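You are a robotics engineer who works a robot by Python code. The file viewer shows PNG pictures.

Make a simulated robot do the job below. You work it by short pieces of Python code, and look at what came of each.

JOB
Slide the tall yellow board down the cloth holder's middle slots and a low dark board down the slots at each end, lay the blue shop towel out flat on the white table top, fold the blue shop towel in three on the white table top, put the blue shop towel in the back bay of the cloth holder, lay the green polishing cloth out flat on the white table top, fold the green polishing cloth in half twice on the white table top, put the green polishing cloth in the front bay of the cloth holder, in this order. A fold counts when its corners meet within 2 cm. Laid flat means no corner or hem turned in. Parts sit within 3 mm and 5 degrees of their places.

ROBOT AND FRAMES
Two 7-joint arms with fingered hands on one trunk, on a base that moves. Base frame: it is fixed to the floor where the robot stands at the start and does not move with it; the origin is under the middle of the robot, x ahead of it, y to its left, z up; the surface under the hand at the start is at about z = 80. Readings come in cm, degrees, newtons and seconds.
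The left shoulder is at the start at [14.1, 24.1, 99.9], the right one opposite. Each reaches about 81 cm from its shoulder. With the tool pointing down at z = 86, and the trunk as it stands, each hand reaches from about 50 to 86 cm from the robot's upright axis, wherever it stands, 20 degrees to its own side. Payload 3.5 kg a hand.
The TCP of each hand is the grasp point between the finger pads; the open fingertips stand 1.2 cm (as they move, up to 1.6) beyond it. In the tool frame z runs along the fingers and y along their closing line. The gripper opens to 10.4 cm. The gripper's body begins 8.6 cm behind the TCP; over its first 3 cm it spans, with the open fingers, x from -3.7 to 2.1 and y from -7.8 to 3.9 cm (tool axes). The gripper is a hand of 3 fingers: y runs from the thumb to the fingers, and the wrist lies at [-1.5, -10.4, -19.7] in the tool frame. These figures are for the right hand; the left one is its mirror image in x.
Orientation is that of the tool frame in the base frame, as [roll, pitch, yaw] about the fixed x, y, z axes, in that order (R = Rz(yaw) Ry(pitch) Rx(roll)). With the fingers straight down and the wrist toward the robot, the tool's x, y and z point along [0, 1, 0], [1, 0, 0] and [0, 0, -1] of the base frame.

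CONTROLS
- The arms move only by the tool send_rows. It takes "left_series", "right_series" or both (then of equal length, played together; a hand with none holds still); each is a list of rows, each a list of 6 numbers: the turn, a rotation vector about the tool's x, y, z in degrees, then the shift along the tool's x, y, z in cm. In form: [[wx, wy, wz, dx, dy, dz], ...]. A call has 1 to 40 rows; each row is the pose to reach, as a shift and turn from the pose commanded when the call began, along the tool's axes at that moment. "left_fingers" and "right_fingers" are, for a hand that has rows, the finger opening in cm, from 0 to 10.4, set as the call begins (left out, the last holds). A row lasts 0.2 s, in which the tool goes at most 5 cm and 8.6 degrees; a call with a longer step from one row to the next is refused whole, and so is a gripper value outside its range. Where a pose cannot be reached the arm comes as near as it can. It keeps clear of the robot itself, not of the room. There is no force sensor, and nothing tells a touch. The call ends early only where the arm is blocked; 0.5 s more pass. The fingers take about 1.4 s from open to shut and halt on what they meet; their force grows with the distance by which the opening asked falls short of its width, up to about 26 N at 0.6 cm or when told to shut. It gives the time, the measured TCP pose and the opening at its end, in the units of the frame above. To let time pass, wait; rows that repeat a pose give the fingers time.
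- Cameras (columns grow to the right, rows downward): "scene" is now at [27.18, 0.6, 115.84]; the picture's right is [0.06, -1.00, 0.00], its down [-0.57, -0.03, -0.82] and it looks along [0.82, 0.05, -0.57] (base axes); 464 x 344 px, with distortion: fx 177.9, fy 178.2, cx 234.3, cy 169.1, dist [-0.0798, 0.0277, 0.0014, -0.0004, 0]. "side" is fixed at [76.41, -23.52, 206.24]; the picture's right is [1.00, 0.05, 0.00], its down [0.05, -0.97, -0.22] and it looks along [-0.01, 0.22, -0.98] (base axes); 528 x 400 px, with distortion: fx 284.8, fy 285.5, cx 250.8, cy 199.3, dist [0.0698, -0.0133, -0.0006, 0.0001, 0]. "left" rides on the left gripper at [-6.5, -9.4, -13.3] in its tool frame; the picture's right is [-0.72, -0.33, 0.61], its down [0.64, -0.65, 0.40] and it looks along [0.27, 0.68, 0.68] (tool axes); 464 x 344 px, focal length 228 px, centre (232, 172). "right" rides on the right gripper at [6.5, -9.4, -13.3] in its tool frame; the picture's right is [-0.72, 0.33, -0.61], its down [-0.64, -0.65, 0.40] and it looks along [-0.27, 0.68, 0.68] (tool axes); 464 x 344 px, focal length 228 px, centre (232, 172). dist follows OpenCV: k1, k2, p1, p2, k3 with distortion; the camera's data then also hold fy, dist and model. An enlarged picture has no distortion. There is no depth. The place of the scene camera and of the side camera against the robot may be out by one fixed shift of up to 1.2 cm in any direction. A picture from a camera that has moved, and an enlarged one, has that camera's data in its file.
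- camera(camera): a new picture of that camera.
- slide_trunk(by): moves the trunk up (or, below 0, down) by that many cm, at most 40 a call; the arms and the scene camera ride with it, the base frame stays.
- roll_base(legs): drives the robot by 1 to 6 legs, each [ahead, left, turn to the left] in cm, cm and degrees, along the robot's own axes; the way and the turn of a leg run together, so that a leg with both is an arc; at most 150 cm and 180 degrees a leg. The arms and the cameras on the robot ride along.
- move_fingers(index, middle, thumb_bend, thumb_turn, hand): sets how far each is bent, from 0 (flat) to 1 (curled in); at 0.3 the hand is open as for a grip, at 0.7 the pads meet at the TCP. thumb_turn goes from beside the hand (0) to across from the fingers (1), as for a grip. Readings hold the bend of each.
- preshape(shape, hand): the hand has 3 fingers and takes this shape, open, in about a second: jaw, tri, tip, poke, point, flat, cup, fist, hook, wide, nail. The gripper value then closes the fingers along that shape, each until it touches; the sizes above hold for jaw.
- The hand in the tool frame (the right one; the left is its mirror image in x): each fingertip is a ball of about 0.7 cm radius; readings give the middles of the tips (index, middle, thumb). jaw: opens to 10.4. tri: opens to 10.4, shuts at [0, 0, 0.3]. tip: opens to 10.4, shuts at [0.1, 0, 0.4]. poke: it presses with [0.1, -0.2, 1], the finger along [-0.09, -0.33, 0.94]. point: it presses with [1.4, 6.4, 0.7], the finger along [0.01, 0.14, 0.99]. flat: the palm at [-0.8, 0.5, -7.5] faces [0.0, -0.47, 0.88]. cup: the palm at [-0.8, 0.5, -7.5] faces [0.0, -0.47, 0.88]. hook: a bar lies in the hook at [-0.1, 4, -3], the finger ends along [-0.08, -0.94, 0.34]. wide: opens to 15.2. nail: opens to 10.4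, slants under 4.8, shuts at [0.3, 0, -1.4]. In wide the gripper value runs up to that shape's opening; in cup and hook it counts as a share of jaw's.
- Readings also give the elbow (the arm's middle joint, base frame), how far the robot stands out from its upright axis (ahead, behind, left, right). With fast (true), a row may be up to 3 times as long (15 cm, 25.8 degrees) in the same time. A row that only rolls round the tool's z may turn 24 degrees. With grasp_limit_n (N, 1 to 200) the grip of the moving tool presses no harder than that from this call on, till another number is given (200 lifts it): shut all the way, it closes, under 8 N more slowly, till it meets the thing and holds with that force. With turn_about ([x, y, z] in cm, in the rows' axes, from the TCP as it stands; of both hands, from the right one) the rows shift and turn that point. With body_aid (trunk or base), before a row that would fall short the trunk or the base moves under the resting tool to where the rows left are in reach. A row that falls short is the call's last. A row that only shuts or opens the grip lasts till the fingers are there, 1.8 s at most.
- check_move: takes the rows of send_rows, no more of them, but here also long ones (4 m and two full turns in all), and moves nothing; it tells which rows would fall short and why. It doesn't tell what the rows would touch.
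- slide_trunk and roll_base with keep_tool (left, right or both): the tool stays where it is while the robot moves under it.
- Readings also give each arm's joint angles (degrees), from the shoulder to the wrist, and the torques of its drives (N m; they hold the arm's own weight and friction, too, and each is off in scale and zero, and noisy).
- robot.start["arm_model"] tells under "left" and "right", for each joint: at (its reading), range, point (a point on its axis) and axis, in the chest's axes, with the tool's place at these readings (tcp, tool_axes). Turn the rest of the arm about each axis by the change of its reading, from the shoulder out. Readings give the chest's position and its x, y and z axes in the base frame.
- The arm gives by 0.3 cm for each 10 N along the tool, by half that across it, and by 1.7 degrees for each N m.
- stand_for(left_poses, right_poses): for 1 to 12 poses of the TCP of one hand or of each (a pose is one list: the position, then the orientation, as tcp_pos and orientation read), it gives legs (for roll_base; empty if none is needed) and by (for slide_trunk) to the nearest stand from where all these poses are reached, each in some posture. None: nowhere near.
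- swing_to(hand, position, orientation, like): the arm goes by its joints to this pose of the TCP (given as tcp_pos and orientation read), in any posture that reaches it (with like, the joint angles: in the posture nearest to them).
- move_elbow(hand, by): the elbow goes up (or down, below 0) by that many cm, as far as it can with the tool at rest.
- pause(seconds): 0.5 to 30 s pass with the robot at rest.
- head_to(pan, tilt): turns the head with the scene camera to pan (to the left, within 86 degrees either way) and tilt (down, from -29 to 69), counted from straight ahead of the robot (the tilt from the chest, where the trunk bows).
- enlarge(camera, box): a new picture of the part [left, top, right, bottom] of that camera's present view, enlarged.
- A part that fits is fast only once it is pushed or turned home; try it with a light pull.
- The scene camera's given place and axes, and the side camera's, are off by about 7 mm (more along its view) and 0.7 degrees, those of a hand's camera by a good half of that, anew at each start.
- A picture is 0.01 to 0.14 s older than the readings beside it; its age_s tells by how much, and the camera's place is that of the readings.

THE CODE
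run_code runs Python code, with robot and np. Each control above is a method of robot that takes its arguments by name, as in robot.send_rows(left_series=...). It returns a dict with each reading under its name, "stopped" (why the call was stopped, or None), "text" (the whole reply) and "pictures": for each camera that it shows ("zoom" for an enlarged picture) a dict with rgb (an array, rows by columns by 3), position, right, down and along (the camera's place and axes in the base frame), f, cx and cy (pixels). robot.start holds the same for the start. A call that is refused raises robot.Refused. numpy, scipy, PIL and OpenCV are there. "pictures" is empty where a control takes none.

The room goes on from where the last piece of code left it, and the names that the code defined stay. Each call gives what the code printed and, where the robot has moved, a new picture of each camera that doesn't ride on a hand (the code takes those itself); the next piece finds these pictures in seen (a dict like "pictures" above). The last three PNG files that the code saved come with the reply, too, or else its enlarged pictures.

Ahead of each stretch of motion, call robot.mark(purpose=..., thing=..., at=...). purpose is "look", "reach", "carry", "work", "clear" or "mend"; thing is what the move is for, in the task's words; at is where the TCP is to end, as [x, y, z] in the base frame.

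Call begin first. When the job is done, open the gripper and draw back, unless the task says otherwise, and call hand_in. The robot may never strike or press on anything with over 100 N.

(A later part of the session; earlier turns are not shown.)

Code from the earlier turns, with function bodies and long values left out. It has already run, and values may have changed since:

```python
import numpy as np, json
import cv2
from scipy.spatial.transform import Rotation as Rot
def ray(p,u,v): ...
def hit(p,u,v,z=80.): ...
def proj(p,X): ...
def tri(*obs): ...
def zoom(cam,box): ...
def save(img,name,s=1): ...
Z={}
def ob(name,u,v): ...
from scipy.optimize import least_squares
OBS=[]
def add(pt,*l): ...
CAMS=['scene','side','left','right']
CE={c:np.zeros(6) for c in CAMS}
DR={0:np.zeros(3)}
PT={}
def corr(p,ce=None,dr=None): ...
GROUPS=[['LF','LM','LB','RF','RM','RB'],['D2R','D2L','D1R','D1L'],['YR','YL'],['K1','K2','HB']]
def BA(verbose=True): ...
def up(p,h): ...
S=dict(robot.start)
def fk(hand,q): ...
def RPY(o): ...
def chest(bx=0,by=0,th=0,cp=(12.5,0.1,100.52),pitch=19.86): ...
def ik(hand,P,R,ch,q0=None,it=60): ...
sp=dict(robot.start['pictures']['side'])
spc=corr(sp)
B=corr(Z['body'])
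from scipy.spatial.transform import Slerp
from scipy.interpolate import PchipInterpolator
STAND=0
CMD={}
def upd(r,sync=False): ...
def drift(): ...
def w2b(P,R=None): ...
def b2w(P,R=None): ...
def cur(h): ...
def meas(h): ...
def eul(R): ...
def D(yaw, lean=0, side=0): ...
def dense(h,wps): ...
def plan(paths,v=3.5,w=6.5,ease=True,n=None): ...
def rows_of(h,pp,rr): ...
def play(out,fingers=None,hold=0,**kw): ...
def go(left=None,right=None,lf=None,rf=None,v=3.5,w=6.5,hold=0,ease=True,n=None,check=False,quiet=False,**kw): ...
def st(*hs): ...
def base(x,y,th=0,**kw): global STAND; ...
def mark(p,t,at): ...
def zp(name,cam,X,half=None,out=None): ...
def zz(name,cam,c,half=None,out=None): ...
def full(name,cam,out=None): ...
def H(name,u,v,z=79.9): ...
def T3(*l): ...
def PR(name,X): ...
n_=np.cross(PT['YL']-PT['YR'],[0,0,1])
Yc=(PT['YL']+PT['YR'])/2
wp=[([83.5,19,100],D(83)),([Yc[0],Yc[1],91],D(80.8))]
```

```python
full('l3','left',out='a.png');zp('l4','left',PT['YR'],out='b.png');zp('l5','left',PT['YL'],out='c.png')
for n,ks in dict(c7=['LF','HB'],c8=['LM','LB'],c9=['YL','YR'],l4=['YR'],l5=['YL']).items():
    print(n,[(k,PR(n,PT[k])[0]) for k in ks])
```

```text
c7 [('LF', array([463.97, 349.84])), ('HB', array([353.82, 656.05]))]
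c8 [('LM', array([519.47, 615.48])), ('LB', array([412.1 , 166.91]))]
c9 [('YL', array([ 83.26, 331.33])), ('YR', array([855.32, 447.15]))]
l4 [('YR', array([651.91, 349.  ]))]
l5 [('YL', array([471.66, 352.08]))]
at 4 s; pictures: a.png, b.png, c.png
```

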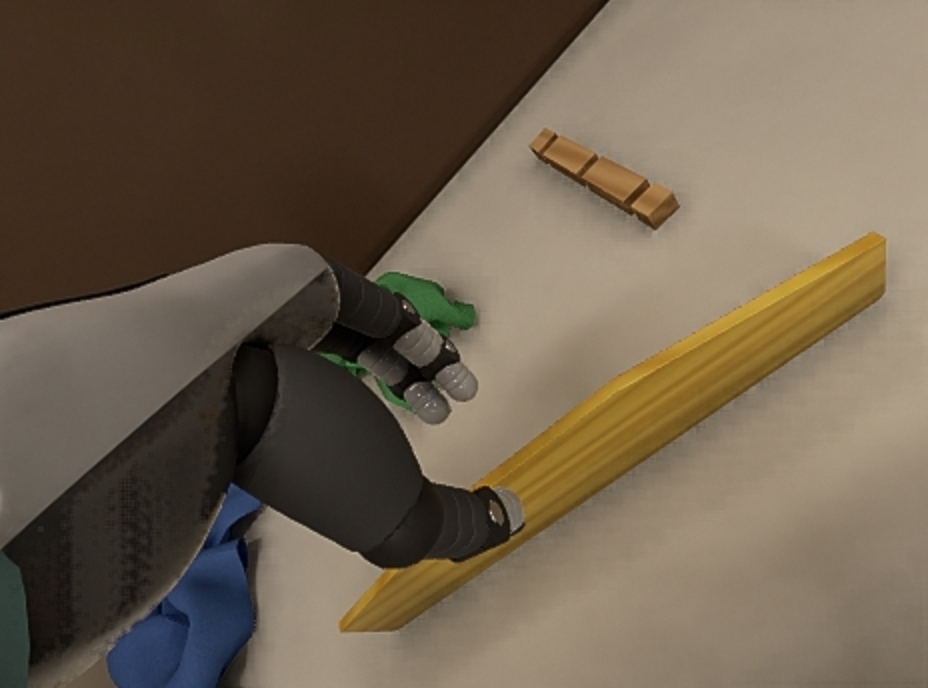

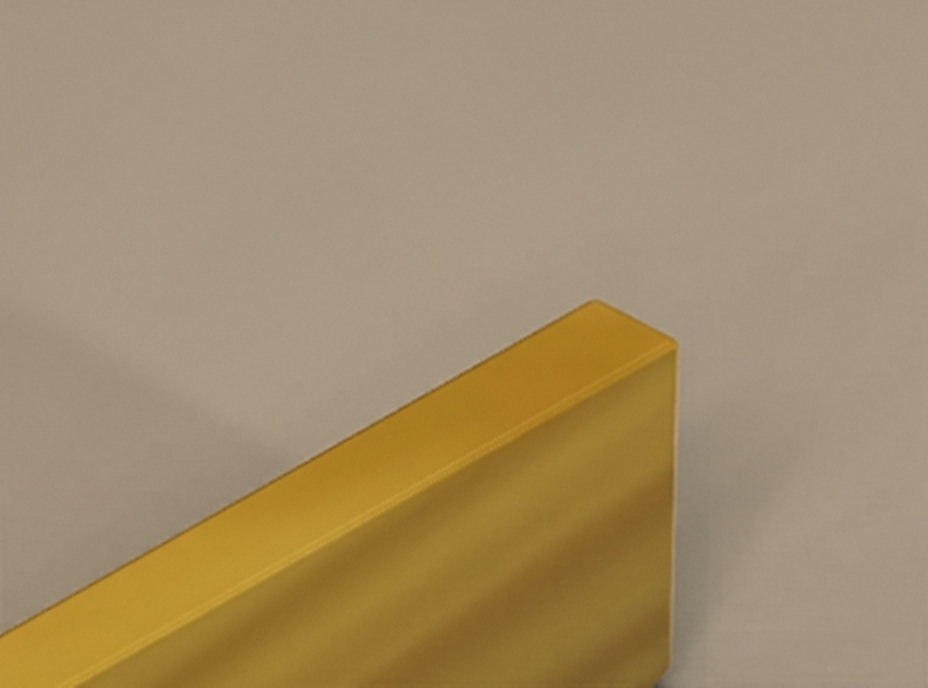

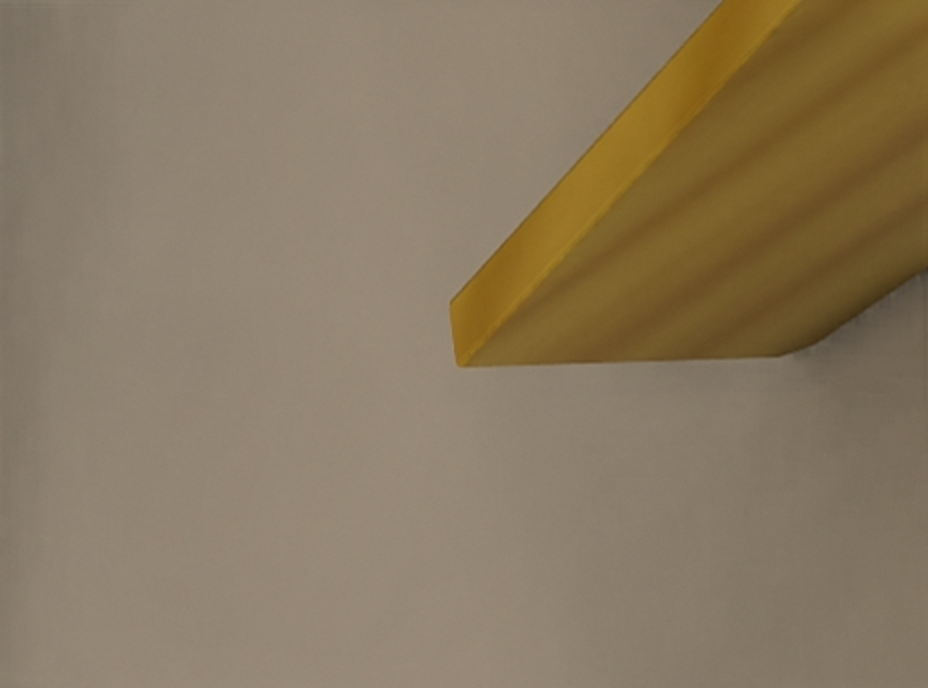

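```python
add('LF',('c7',443.5,353));add('HB',('c7',338,663));add('LM',('c8',509.5,615));add('LB',('c8',406.5,166.5))
add('YL',('c9',78,331),('l5',455,335));add('YR',('c9',849,446),('l4',637,321))
add('K1',('l3',656,229),('c9',896,359));add('K2',('l3',679,208))
def key(p): return (p['cam'],)+tuple(np.round(p['position'],2)) if p['cam']!='side' else None
def BA(verbose=True,show=None):
    names=sorted({o[0] for o in OBS}); stands=sorted({Z[o[1]]['stand'] for o in OBS if Z[o[1]]['cam']!='side'}-{0})
    keys=sorted({key(Z[o[1]]) for o in OBS}-{None})
    for n in names:
        if n not in PT: PT[n]=tri(*[(corr(Z[o[1]]),o[2],o[3]) for o in OBS if o[0]==n])[0]
    x0=np.concatenate([CE[c] for c in CAMS]+[PT[n] for n in names]+[DR.get(s,DR[max(DR)]) for s in stands]+[NZ.get(k,np.zeros(6)) for k in keys])
    def un(x):
        ce={c:x[6*i:6*i+6] for i,c in enumerate(CAMS)}; pt={n:x[24+3*i:27+3*i] for i,n in enumerate(names)}
        k=24+3*len(names); dr={s:x[k+3*i:k+3*i+3] for i,s in enumerate(stands)}; dr[0]=np.zeros(3); k+=3*len(stands)
        return ce,pt,dr,{kk:x[k+6*i:k+6*i+6] for i,kk in enumerate(keys)}
    zk={z:key(Z[z]) for z in {o[1] for o in OBS}}
    def res(x,det=False):
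        ce,pt,dr,nz=un(x); r=[]; cc={}
        for n,z,u,v in OBS:
            if z not in cc: cc[z]=corr(Z[z],ce[Z[z]['cam']]+nz.get(zk[z],0),dr.get(Z[z]['stand'],np.zeros(3)))
            r+=list((proj(cc[z],pt[n])[0]-[u,v])/(.7 if Z[z]['cam'] in('side','scene') else 1.0))
        if det: return np.array(r).reshape(-1,2)
        for c in CAMS:
            s=[.8,.8,1.2,.5,.5,.5] if c in('scene','side') else [.25,.25,.35,.3,.3,.3]
            r+=list(ce[c]/s)
        for k in keys: r+=list(nz[k]/([.03]*3+[.03]*3 if k[0]=='scene' else [.06]*3+[.15]*3))
        for g in GROUPS:
            z=np.array([pt[n][2] for n in g if n in pt]); r+=list((z-z.mean())/.03)
        r+=list((pt['LF']+pt['LB']-2*pt['LM'])/.02)+list((pt['RF']+pt['RB']-2*pt['RM'])/.02)+list((pt['LF']-pt['LB']-pt['RF']+pt['RB'])/.02)
        r.append((pt['LF']-pt['LB'])@(pt['LM']-pt['RM'])/44/.02)
        r.append((pt['K1'][2]-80)/.5)
        for s in stands: r+=list(dr[s]/[2,2,2])
        return np.array(r)
    s=least_squares(res,x0); ce,pt,dr,nz=un(s.x); CE.update(ce);PT.update(pt);DR.update(dr);NZ.update(nz)
    if verbose:
        d=res(s.x,True); print('rms',np.sqrt((d**2).mean()),[(o[0],o[1],e.round(1)) for o,e in zip(OBS,d) if np.abs(e).max()>1.8])
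        C=np.linalg.inv(s.jac.T@s.jac); sd=np.sqrt(np.diag(C))
        for c in CAMS: print(c,CE[c])
        for i,n in enumerate(names):
            if show is None or n in show: print(n,PT[n],sd[24+3*i:27+3*i])
        print(DR)
NZ={}
BA()
def tips(h):
    p,R=meas(h); return p+np.array(S[h+'_fingertips'])@R.T
print(tips('left'))
print(PR('l3',tips('left')),PR('c9',tips('left')))
print(T3(('l3',461,384),('c9',441,200)),T3(('l3',432,405),('c9',398,196)))
def back(name,X,u,v):
    o,d=ray(corr(Z[name]),(u+.5)/2-.5,(v+.5)/2-.5); return o+d*((X-o)@d)-X
```

```text
rms 0.3422100754893051 []
scene [-0.04  0.36  2.26 -0.13 -0.11 -0.2 ]
side [ 0.63  0.44  0.51 -0.02  0.3   0.2 ]
left [ 0.17  0.07 -0.19  0.31 -0.02  0.01]
right [ 0.04 -0.11 -0.27 -0.1   0.1  -0.08]
D1L [64.05 39.29 84.52] [0.25 0.26 0.23]
D1R [56.64  8.43 84.51] [0.22 0.19 0.23]
D2L [72.94 39.07 84.51] [0.27 0.27 0.23]
D2R [71.56  7.33 84.5 ] [0.23 0.2  0.23]
HB [ 54.84 -20.31  80.06] [0.21 0.21 0.24]
K1 [94.97  7.71 80.06] [0.3  0.23 0.24]
K2 [94.86  5.76 80.06] [0.3  0.23 0.24]
LB [100.86 -23.88  85.47] [0.32 0.25 0.23]
LF [ 56.57 -20.76  85.46] [0.21 0.2  0.23]
LM [ 78.72 -22.32  85.47] [0.25 0.22 0.23]
RB [ 98.55 -56.62  85.47] [0.34 0.34 0.23]
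RF [ 54.27 -53.5   85.46] [0.25 0.3  0.23]
RM [ 76.41 -55.06  85.47] [0.28 0.31 0.23]
YL [88.43 37.18 84.48] [0.29 0.28 0.23]
YR [83.3   5.78 84.5 ] [0.25 0.21 0.23]
{0: array([0., 0., 0.]), 1: array([-0.06, -0.24,  0.09])}
[[88.4  20.63 90.63]
 [88.62 22.31 90.63]
 [83.09 22.03 90.78]]
[[464.35 382.4 ]
 [436.25 407.58]
 [502.12 505.09]] [[447.31 202.33]
 [404.18 197.74]
 [319.07 275.3 ]]
(array([88.32, 20.75, 90.77]), [0.019812303050229272, 0.019812303050217906]) (array([88.66, 22.41, 90.76]), [0.11734366407115046, 0.11734366407115016])
at 4 s; pictures: none, as the robot has not moved
```

```python
Yc=(PT['YL']+PT['YR'])/2; d=PT['YL']-PT['YR']; yawY=np.degrees(np.arctan2(d[1],d[0])); print(Yc,yawY)
mark('reach','tall yellow board',[Yc[0],Yc[1],85.9])
go(left=[([Yc[0],Yc[1],85.9],D(yawY))],v=2,lf=2.6)
def grip(**k):
    lim={'grasp_limit_n':k.pop('lim')} if 'lim' in k else {}
    n=k.pop('n',1); a={}
    for h,f in k.items(): a[h+'_series']=[[0]*6]*n; a[h+'_fingers']=float(f)
    r=upd(robot.send_rows(**a,**lim)); print('grip',{h:(S[h+'_gripper_width'],S[h+'_fingertips']) for h in k}); return r
grip(left=0)
st('left')
full('l6','left',out='a.png')
if 0.2<S['left_gripper_width']<1:
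    mark('carry','tall yellow board',[80,12,96])
    go(left=[([Yc[0],Yc[1],89],D(yawY)),([83,16,95],D(83)),([78,0,96],D(86))],v=3)
full('l7','left',out='b.png')
```

```text
[85.87 21.48 84.49] 80.72498546506371
left t 5.7 [85.97 21.49 86.02] [-179.8    -0.2    80.79] err [0.1  0.02 0.12] [0.23 0.17 0.07] w 2.41 q [108  54 -76  87  73 -68  25] elb [ 51.  37. 100.]
grip {'left': (0.0, [[-0.18, 0.83, 0.4], [1.05, 0.86, 0.38], [0.09, -0.7, 0.27]])}
left t 7.1 [85.98 21.45 86.02] [-179.8    -0.2    80.69] err [ 0.11 -0.02  0.12] [ 0.23  0.17 -0.03] w 0.0 q [108  54 -76  87  73 -68  25] elb [ 52.  37. 100.]
at 7 s; pictures: scene, side, a.png, b.png
```

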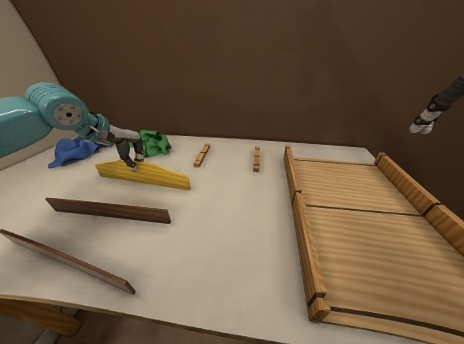

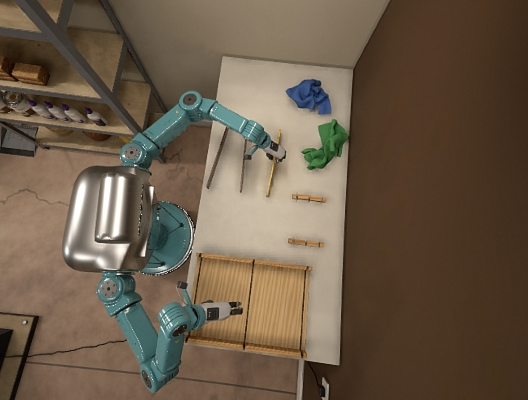

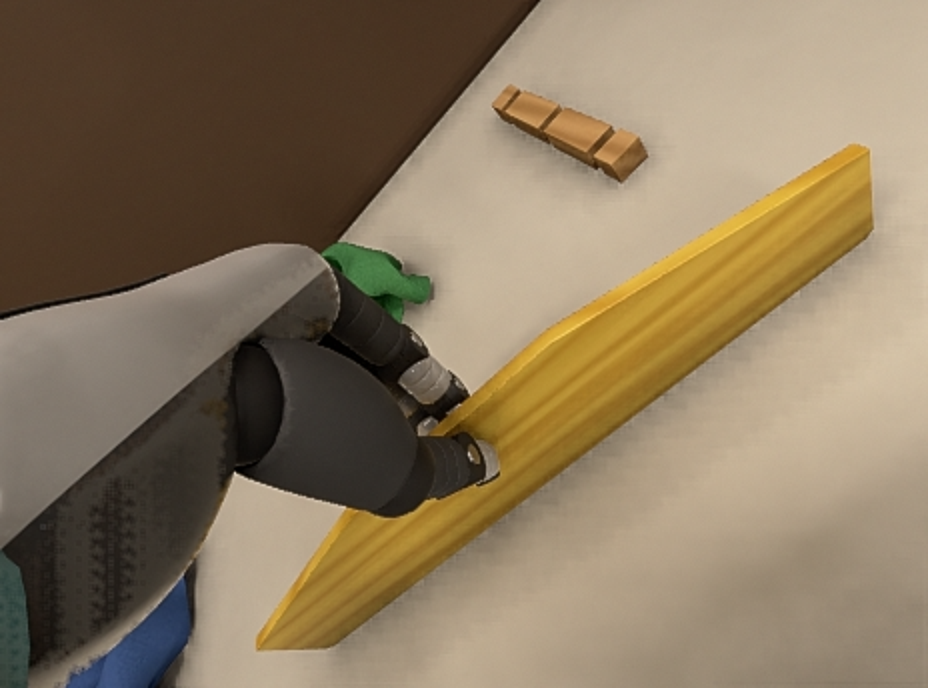

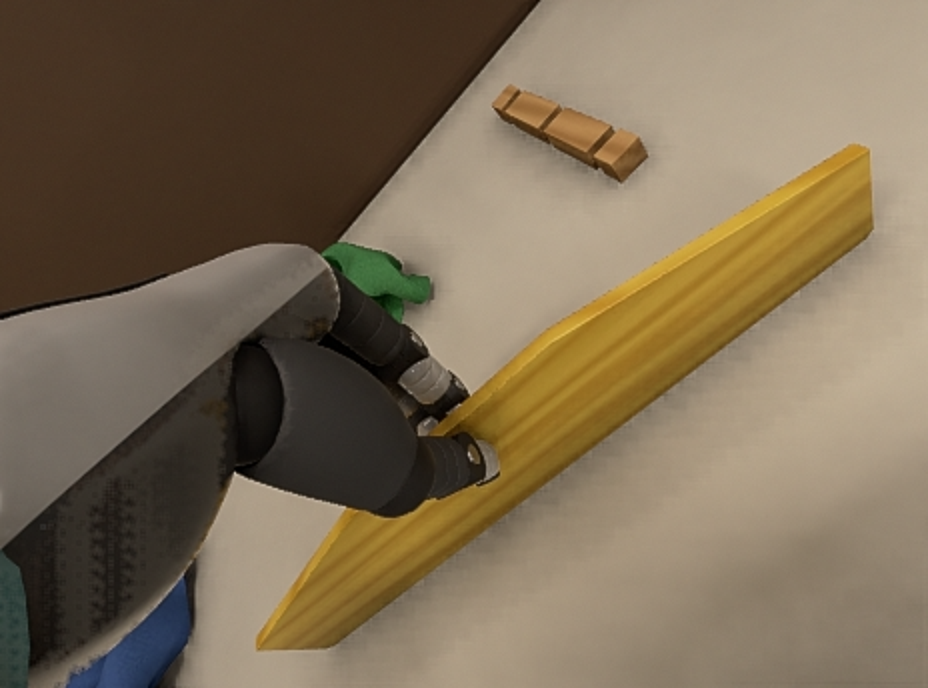

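```python
mark('carry','tall yellow board',[78,-2,95])
go(left=[([Yc[0],Yc[1],89],D(yawY)),([84,16,94],D(82)),([77.6,-3,95],D(86))],v=2.8)
print(S['left_fingertips'])
full('l7','left',out='a.png'); zp('c10','scene',[77.6,-3,92],half=70,out='b.png')
```

```text
left t 10.4 [77.46 -2.8  94.98] [-179.9    -0.1    86.09] err [-0.14  0.2  -0.02] [0.11 0.09 0.09] w 0.0 q [123  26 -78 101  70 -93  68] elb [ 59.  25. 107.]
[[-0.41, 0.73, 0.3], [1.14, 0.85, 0.44], [0.21, -0.72, 0.42]]
at 10 s; pictures: scene, side, a.png, b.png
```

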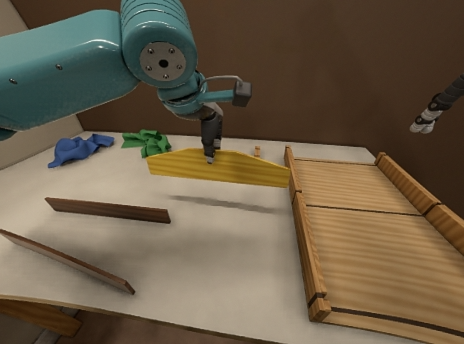

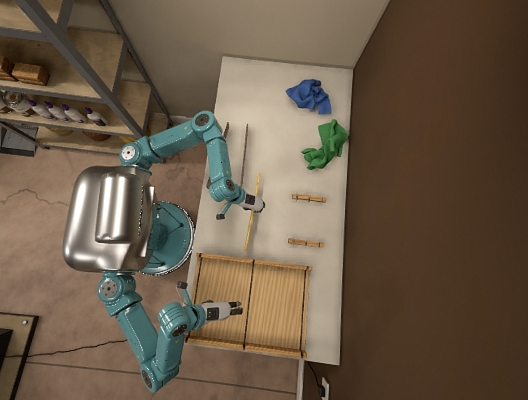

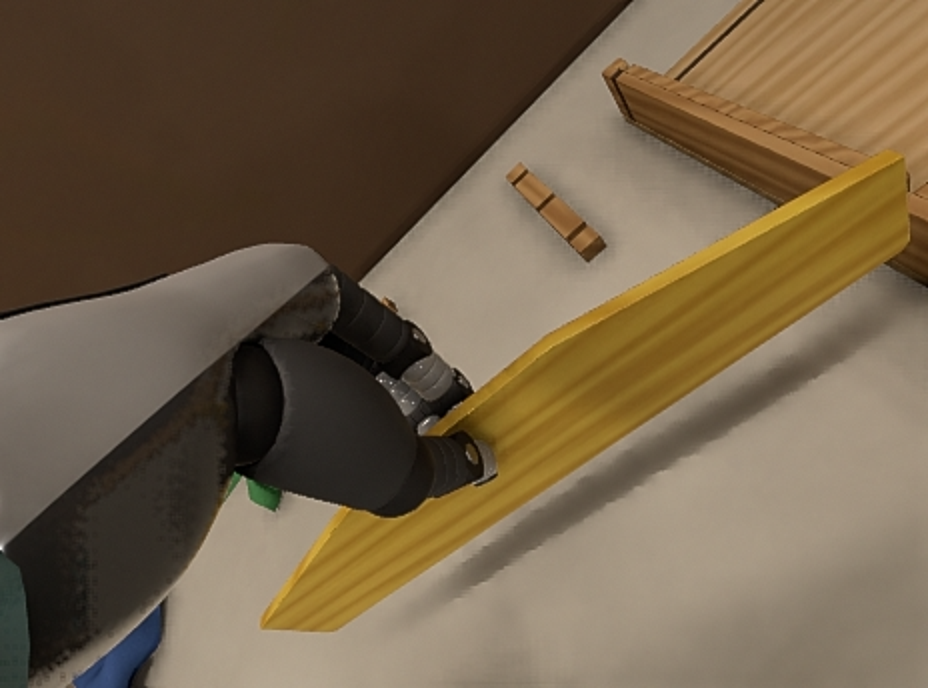

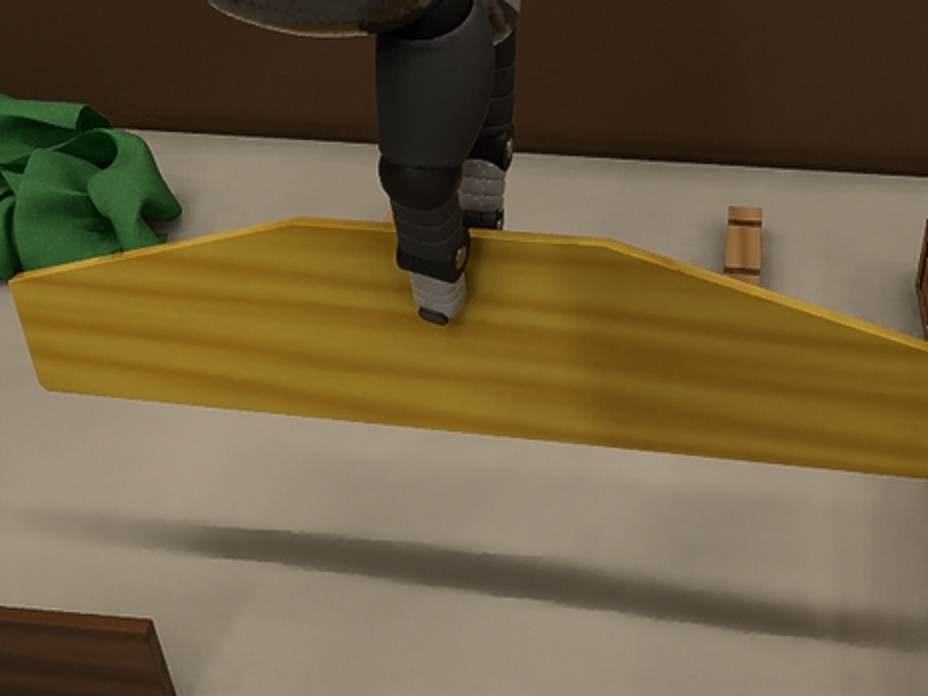

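```python
mark('carry','tall yellow board',[77.5,-38.7,95])
base(17.3,-45.9); st('left')
full('l8','left',out='a.png'); zp('c11','scene',[78.7,-22.3,89],out='b.png'); zp('c12','scene',[76.4,-55,89],out='c.png')
```

```text
base [17.64, -45.09, 0.5] chest [29.41, -45.46, 100.35]
left t 13.0 [ 77.13 -38.31  94.98] [-179.9    -0.1    86.19] err [0. 0. 0.] [0. 0. 0.] w 0.0 q [123  26 -78 101  70 -93  68] elb [ 58. -11. 107.]
at 13 s; pictures: scene, side, a.png, b.png, c.png
```

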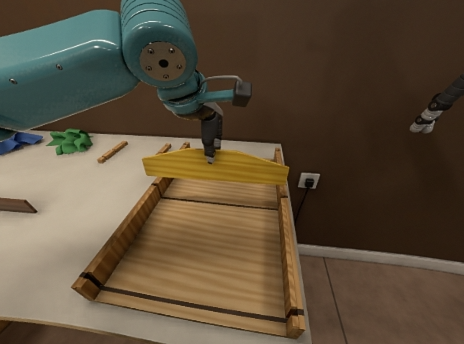

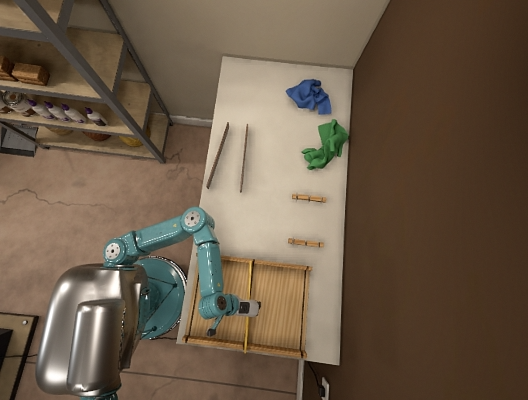

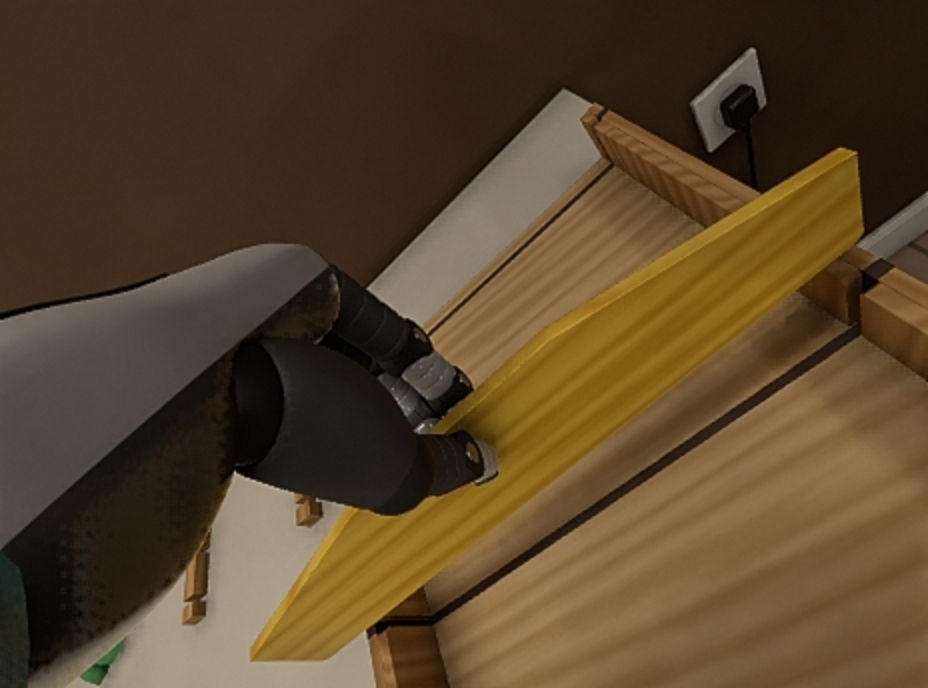

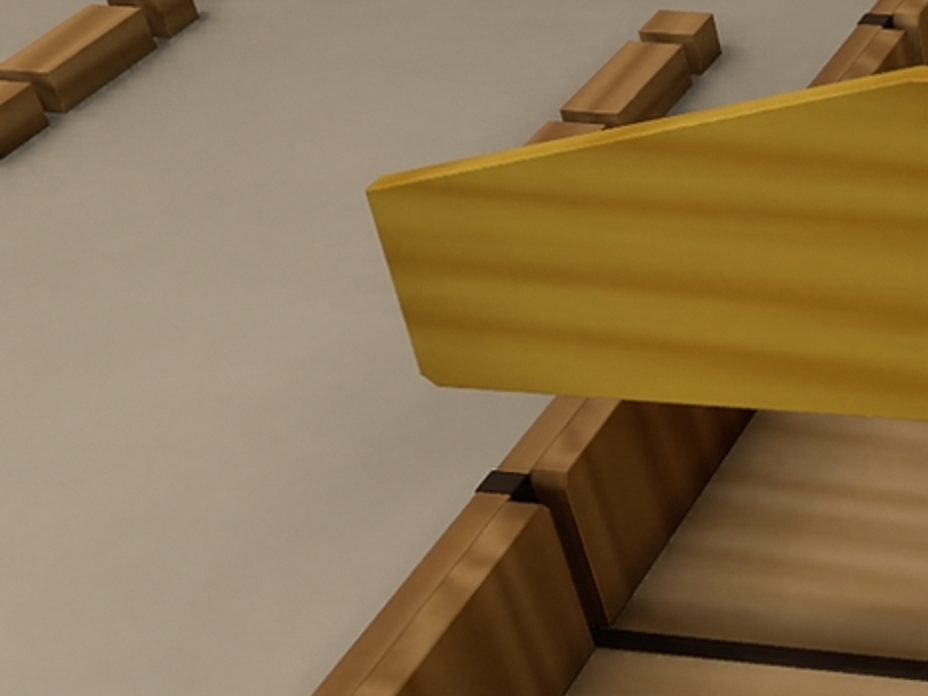

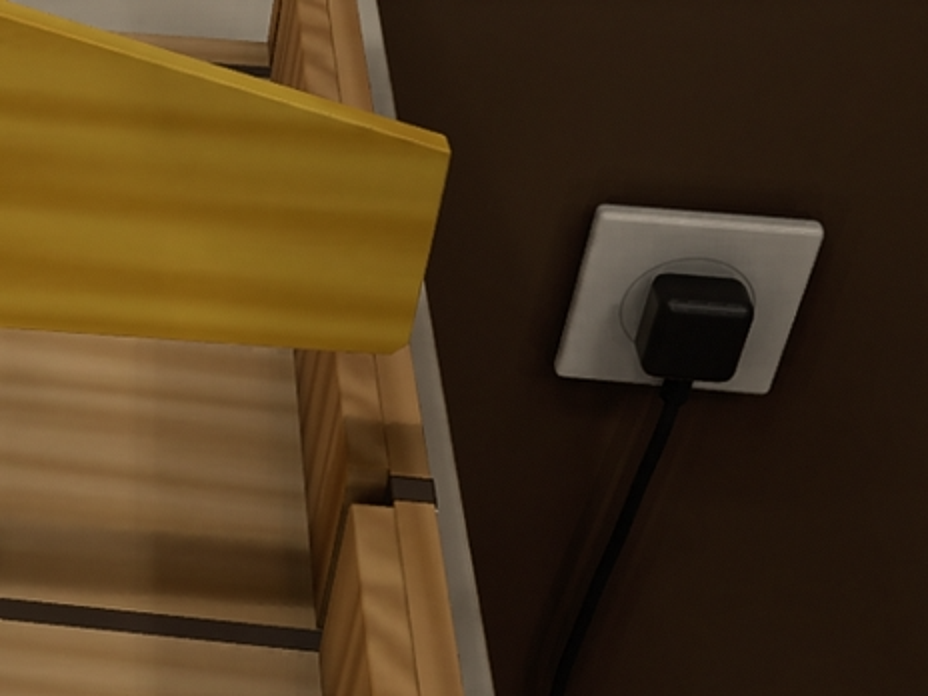

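```python
zp('s7','side',[78.7,-22.3,88],out='a.png'); zp('s8','side',[76.4,-55,88],out='b.png'); zp('c13','scene',[55.5,-25,85],half=50,out='c.png')
```

```text
at 13 s; pictures: a.png, b.png, c.png
```

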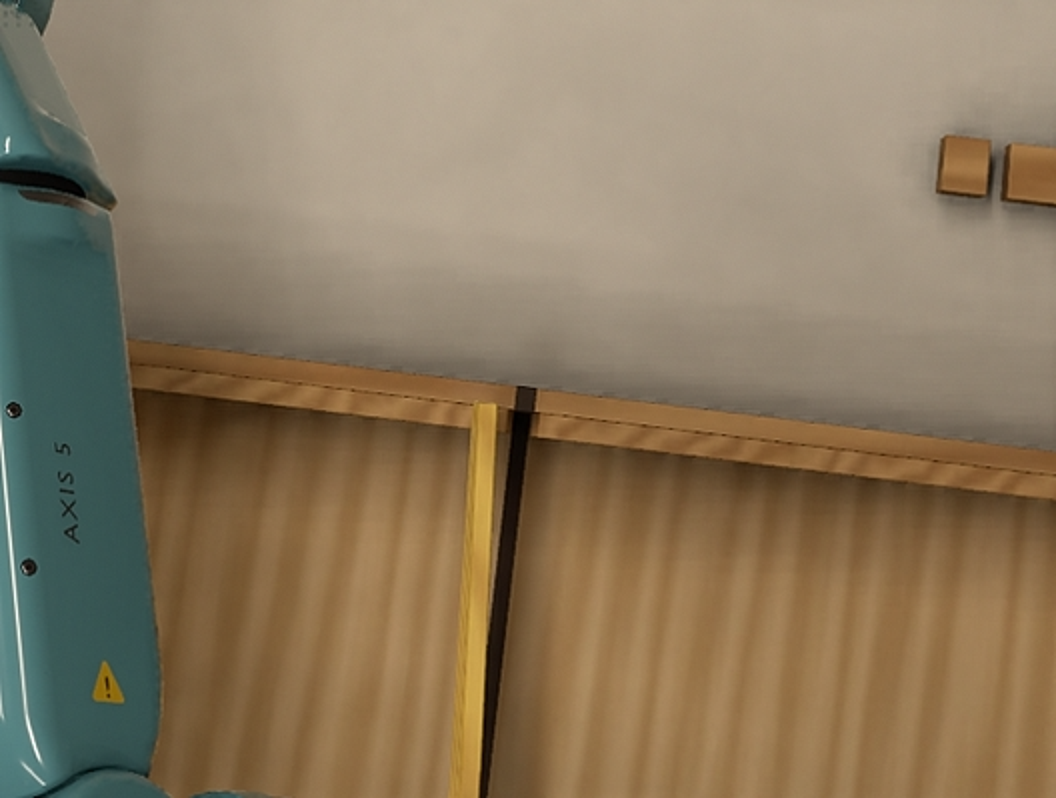

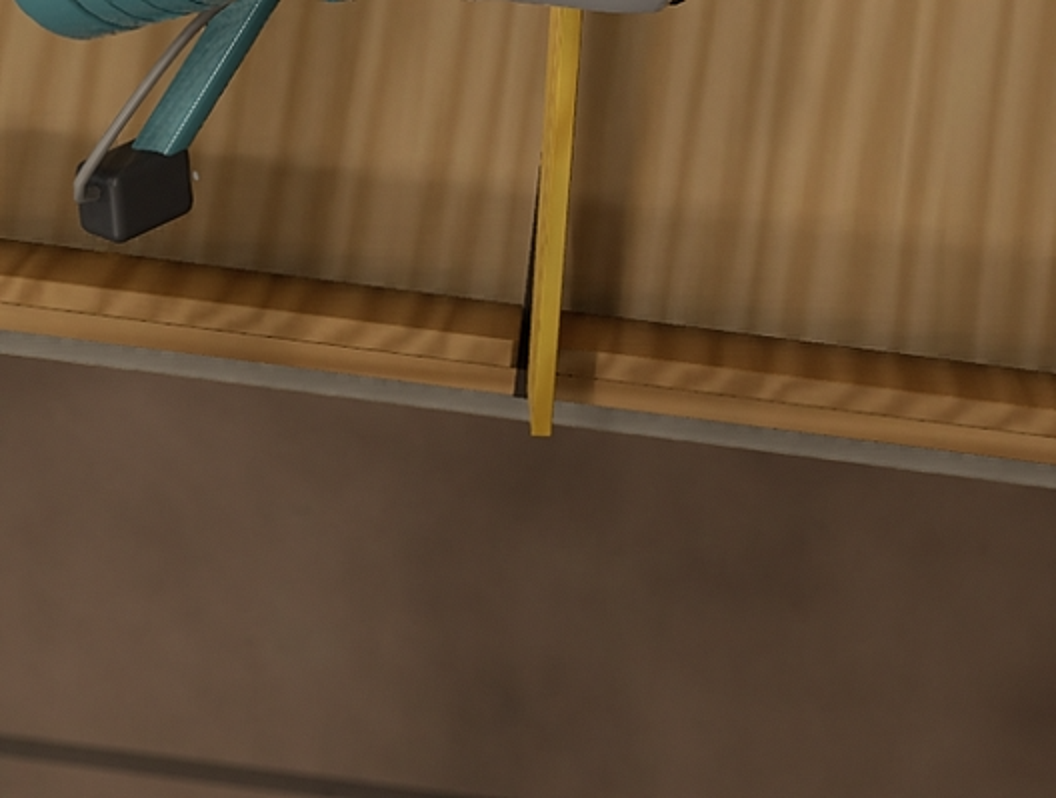

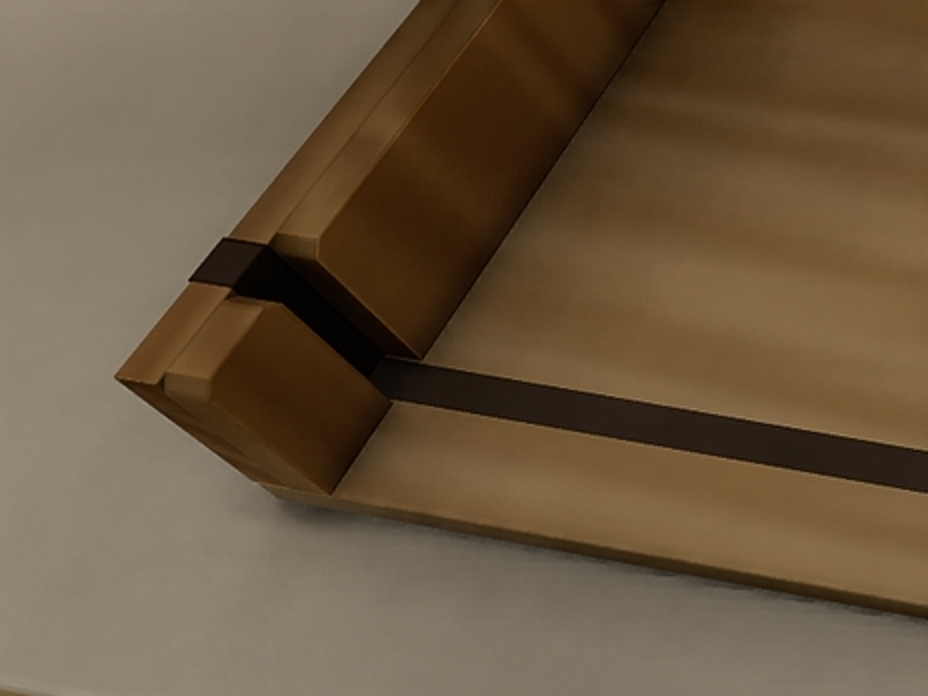

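```python
add('LF',('c13',230.5,263));add('LM',('c11',503.5,482.5),('l8',385,625));add('RM',('c12',414,490));add('LB',('c11',875,20))
OBS.pop(-3)
BA(show=['LM','RM'])
Lh=15.92;TH=.6;HE=4.44
BM=dict(TL=[Lh,0,HE],TR=[-Lh,0,HE],TLn=[Lh,-TH/2,HE],TRn=[-Lh,-TH/2,HE],TLf=[Lh,TH/2,HE],TRf=[-Lh,TH/2,HE],BLu=[Lh,-TH/2,.3],BLl=[Lh-.3,-TH/2,0],BRu=[-Lh,-TH/2,.3],BRl=[-Lh+.3,-TH/2,0],SL=[5.07,0,7.44],SR=[-5.07,0,7.44])
BM={k:np.array([v[1],v[0],v[2]]) for k,v in BM.items()}   # board axes: x normal (away), y along (left), z up
def fitboard(obs,hand='left'):
    p,R=meas(hand)
    cams={n:corr(Z[n]) for _,n,_,_ in obs}
    def res(x):
        Rb=RPY(x[3:]); return np.concatenate([(PRc(cams[n],x[:3]+Rb@BM[k])-[u,v])/(1 if Z[n]['cam']!='left' else 3) for k,n,u,v in obs]+[[x[4]/10]])
    s=least_squares(res,np.r_[p-[0,0,5],0,0,-4]); 
    print('board',s.x,'res',s.fun.round(1)); Rb=RPY(s.x[3:])
    print('bottom ends',s.x[:3]+Rb@[0,Lh,0],s.x[:3]+Rb@[0,-Lh,0])
    return s.x[:3],Rb
def PRc(c,X): return (proj(c,X)[0]+.5)*2-.5
bp,bR=fitboard([('TL','c11',373,184),('TL','s7',487,404),('TL','l8',252,655),('TR','c12',448,145),('TR','s8',541,436),('TR','l8',848,150),('BLu','c11',421,374),('BLl','c11',439,386),('BRu','c12',407,343),('BRl','c12',393,353),('SL','c11',922,74)])
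def slot(k):
    a,b=PT['L'+k],PT['R'+k]; d=a-b; return (a+b)/2,RPY([0,0,np.degrees(np.arctan2(d[1],d[0]))-90])
def tool_for(k,h,bp,bR,hand='left'):
    c,Rs=slot(k); p,R=cur(hand); dR=Rs@bR.T
    return c+[0,0,h]+dR@(p-bp), dR@R
print(slot('M')[0],eul(slot('M')[1])); p,R=tool_for('M',.8,bp,bR); print(p,eul(R))
```

```text
rms 0.3396391042324191 []
scene [-0.03  0.38  2.27 -0.11 -0.12 -0.2 ]
side [ 0.61  0.45  0.52 -0.01  0.31  0.19]
left [ 0.17  0.06 -0.19  0.31 -0.04  0.01]
right [ 0.03 -0.12 -0.27 -0.1   0.1  -0.08]
LM [ 78.72 -22.32  85.47] [0.25 0.22 0.23]
RM [ 76.42 -55.05  85.47] [0.28 0.31 0.23]
{0: array([0., 0., 0.]), 1: array([-0.06, -0.23,  0.09]), 2: array([ 0.19, -0.53, -0.05])}
board [ 77.09 -38.48  89.09   1.21   2.24  -0.73] res [ 0.2  0.3  2.7  0.7 -0.6  0.3  2.2  1.4  2.3  1.2 -0.1 -0.7 -1.  -0.7 -0.7  0.6  2.9 -0.9 -2.2  0.6 -2.7  0.7  0.2]
bottom ends [ 77.31 -22.56  89.42] [ 76.88 -54.39  88.75]
[ 77.57 -38.68  85.47] [ 0.    0.   -4.03]
[ 77.53 -38.72  92.17] [177.79   0.98  82.76]
at 13 s; pictures: none, as the robot has not moved
```

```python
mark('carry','tall yellow board',p)
go(left=[(p,R)],v=1,w=1.5)
zp('c11b','scene',[78.7,-22.3,88],out='a.png'); zp('c12b','scene',[76.4,-55,88],out='b.png')
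a=zp('s7b','side',[78.7,-22.3,88]); b=zp('s8b','side',[76.4,-55,88])
def duo(a,b,out):
    A=cv2.resize(a['rgb'],None,fx=2,fy=2,interpolation=cv2.INTER_CUBIC);B=cv2.resize(b['rgb'],None,fx=2,fy=2,interpolation=cv2.INTER_CUBIC)
    h=min(len(A),len(B)); save(np.concatenate([A[:h,264:792],B[:h,264:792]],1),out)
duo(a,b,'c.png')
```

```text
left t 14.2 [ 77.51 -38.76  92.18] [178.     1.    83.15] err [-0.02 -0.04  0.01] [0.01 0.21 0.39] w 0.0 q [119  29 -79 105  66 -88  68] elb [ 58.  -9. 105.]
at 14 s; pictures: scene, side, a.png, b.png, c.png
```

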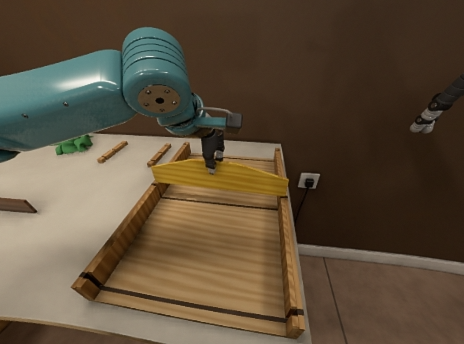

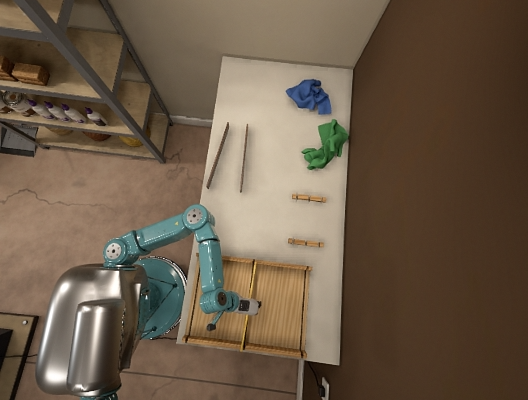

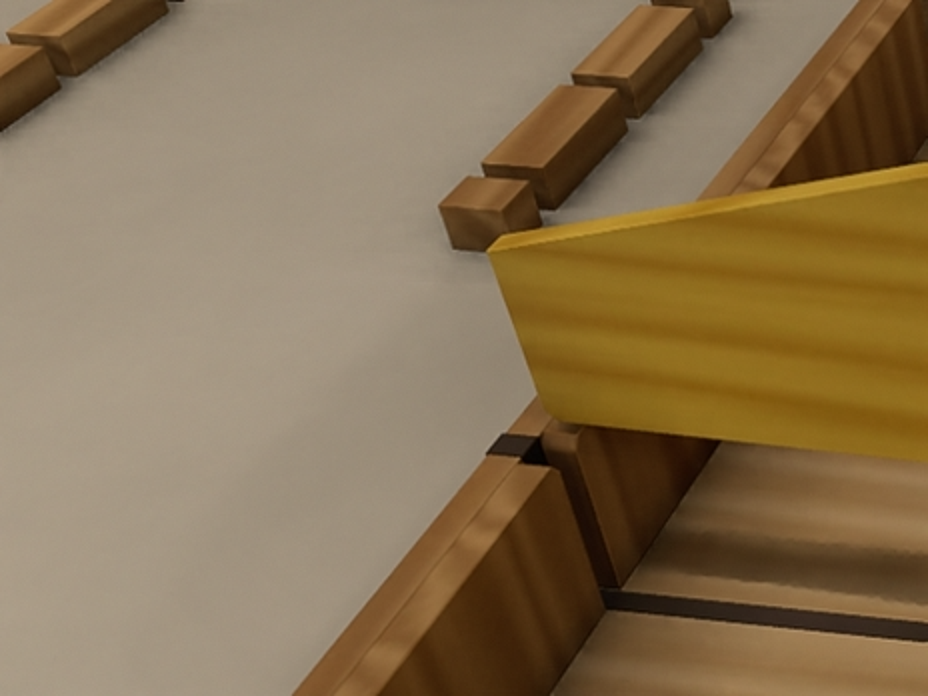

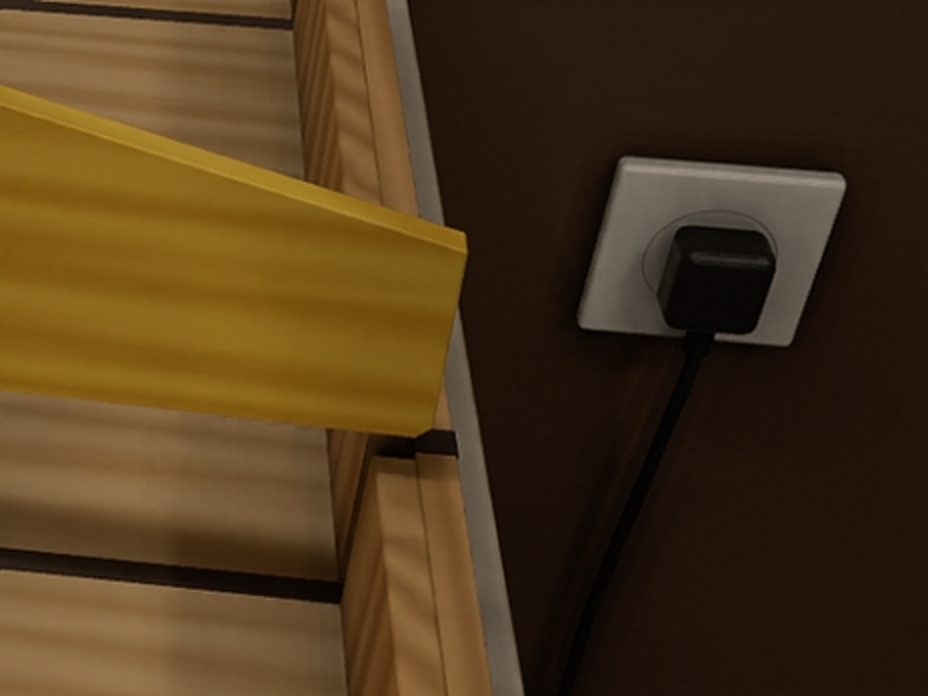

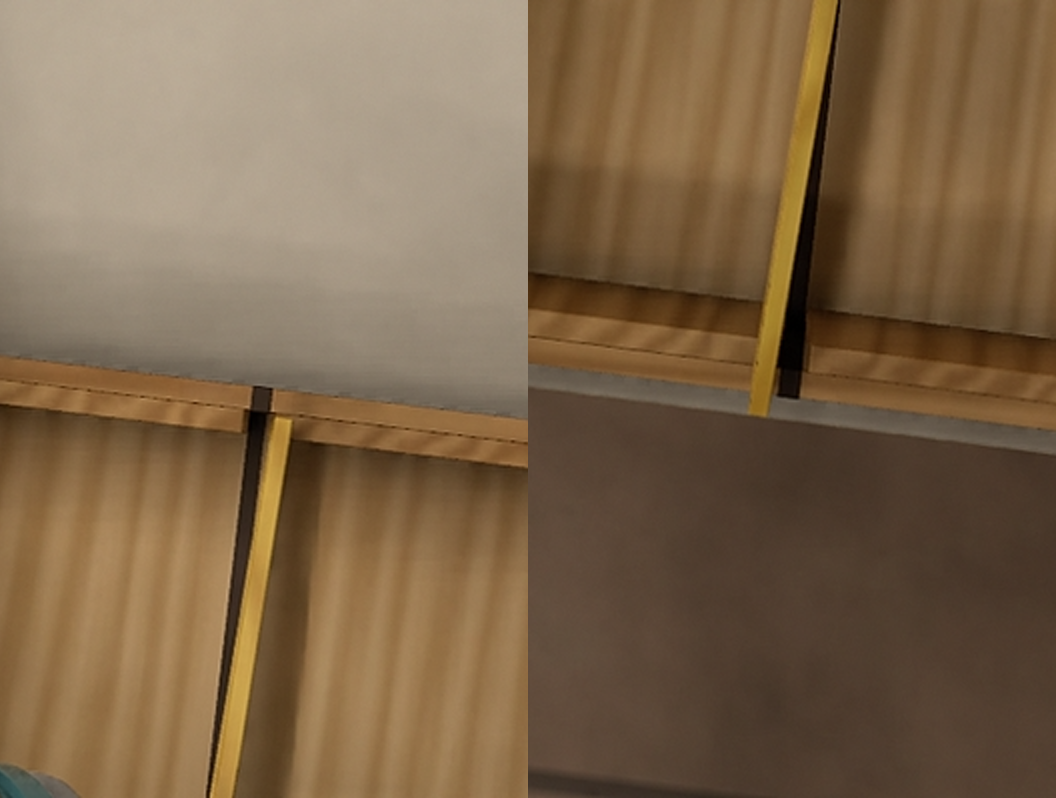

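```python
def yaw_side(cx=250,box=[206,250,294,360],col='y'):
    p=zoom('side',box); p['cam']='side'; im=p['rgb'].astype(float)
    m=(im[...,0]>150)&(im[...,2]<.45*im[...,0])&(im[...,1]>.76*im[...,0])
    v,u=np.nonzero(m); k=np.polyfit(v,u,1); return np.degrees(np.arctan(k[0])),len(v)
print(yaw_side(),S['left_fingertips'])
for i in range(3):
    r=upd(robot.pause(seconds=0.5)); print(r['t'],yaw_side(),S['left_fingertips'],S['left_bend'])
a=zp('s7b','side',[78.7,-22.3,88]); b=zp('s8b','side',[76.4,-55,88]);duo(a,b,'c.png')
```

```text
(np.float64(-9.039562765647071), 1254) [[-0.69, 0.81, 0.47], [1.27, 0.74, 0.35], [0.13, -0.84, 0.28]]
14.7 (np.float64(-8.996342415060756), 1269) [[-0.69, 0.81, 0.47], [1.27, 0.74, 0.35], [0.13, -0.84, 0.28]] [0.7, 0.69, 0.7, 1.0]
15.2 (np.float64(-9.004011891059244), 1289) [[-0.69, 0.81, 0.47], [1.27, 0.74, 0.35], [0.13, -0.84, 0.28]] [0.7, 0.69, 0.7, 1.0]
15.7 (np.float64(-9.107566908189506), 1261) [[-0.69, 0.81, 0.47], [1.27, 0.74, 0.35], [0.13, -0.84, 0.28]] [0.7, 0.69, 0.7, 1.0]
at 16 s; pictures: scene, side, c.png
```

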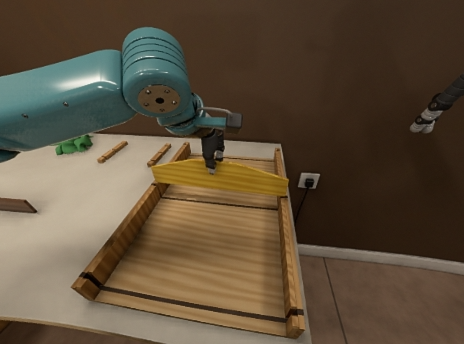

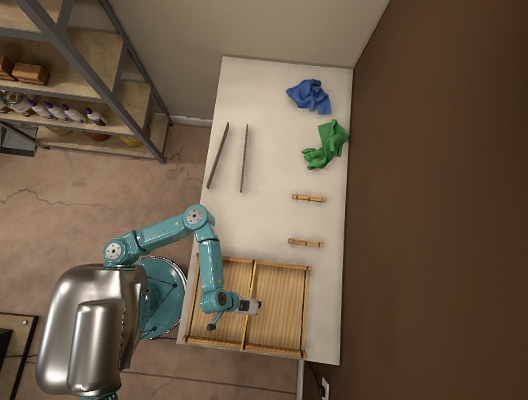

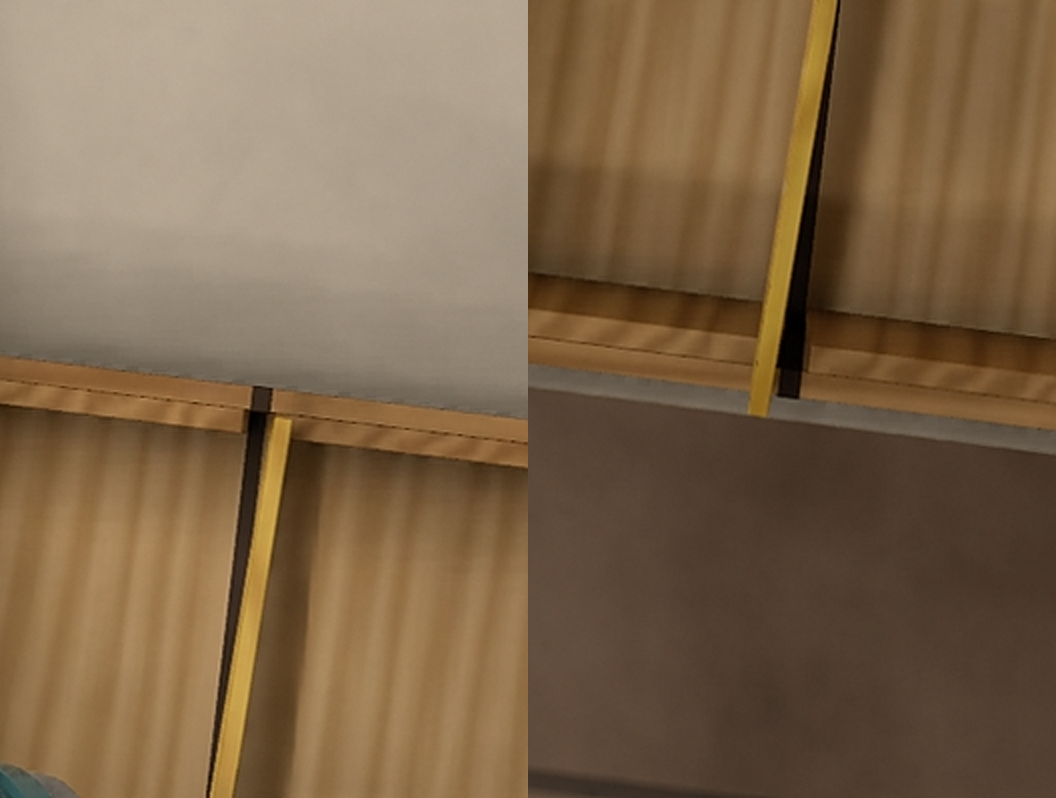

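```python
bp,bR=fitboard([('TL','s7b',546.5,419.5),('TR','s8b',493.5,415),('TLn','c11b',487,251),('TLf','c11b',501,236),('BLu','c11b',549,412),('BLl','c11b',567,422),('TRn','c12b',467,251),('TRf','c12b',465,232),('BRu','c12b',431,427),('BRl','c12b',415,436)])
p,R=tool_for('M',.35,bp,bR); print(p,eul(R))
```

```text
board [ 77.54 -38.82  86.26  -1.58  -0.76  -7.14] res [ 3.1 -3.3  0.3 -0.9  1.1  2.9  3.5  1.5 -2.8 -2.7 -4.4 -0.7  0.5  2.5  0.6  0.3  3.1 -1.9  0.3 -1.1 -0.1]
bottom ends [ 79.53 -23.03  85.82] [ 75.56 -54.61  86.7 ]
[ 77.61 -38.76  91.73] [178.56  -0.6   85.88]
at 16 s; pictures: none, as the robot has not moved
```

```python
def model(Lh,TH,HE,CH):
    B=dict(TL=[Lh,0,HE],TR=[-Lh,0,HE],TLn=[Lh,-TH/2,HE],TRn=[-Lh,-TH/2,HE],TLf=[Lh,TH/2,HE],TRf=[-Lh,TH/2,HE],BLu=[Lh,-TH/2,CH],BLl=[Lh-CH,-TH/2,0],BRu=[-Lh,-TH/2,CH],BRl=[-Lh+CH,-TH/2,0],SL=[5.07,0,7.44],SR=[-5.07,0,7.44])
    return {k:np.array([v[1],v[0],v[2]]) for k,v in B.items()}
obs=[('TL','s7b',546.5,419.5),('TR','s8b',493.5,415),('TLn','c11b',487,251),('TLf','c11b',501,236),('BLu','c11b',549,412),('BLl','c11b',567,422),('TRn','c12b',467,251),('TRf','c12b',465,232),('BRu','c12b',431,427),('BRl','c12b',415,436)]
def res(x):
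    M=model(*x[6:]);Rb=RPY(x[3:6]); return np.concatenate([PRc(corr(Z[n]),x[:3]+Rb@M[k])-[u,v] for k,n,u,v in obs]+[(x[6:]-[15.92,.6,4.44,.3])/.1])
s=least_squares(res,np.r_[bp,eul(bR),15.92,.6,4.44,.3]);print(s.x,s.fun.round(1))
print(PR('c11b',PT['LM']),PR('c12b',PT['RM']),PR('s7b',PT['LM']),PR('s8b',PT['RM']))
print(S['chest position'],Z['c11']['position'],Z['c11b']['position'],Z['c11']['along'],Z['c11b']['along'])
```

```text
[ 77.57 -38.85  86.18  -1.39  -1.94  -6.92  15.87   0.53   4.61   0.28] [-0.8 -1.4  0.  -0.8  0.5  0.   0.8  0.1  1.1 -0.6 -1.5  0.4  0.3  0.1  0.7 -0.2  0.5 -0.  -0.9 -0.2 -0.5 -0.7  1.7 -0.2]
[[514.04 445.74]] [[435.87 442.2 ]] [[525.15 398.76]] [[525.95 383.23]]
[29.4, -45.49, 100.35] [ 44.31 -44.69 115.69] [ 44.3  -44.72 115.69] [ 0.82  0.05 -0.57] [ 0.82  0.05 -0.57]
at 16 s; pictures: none, as the robot has not moved
```

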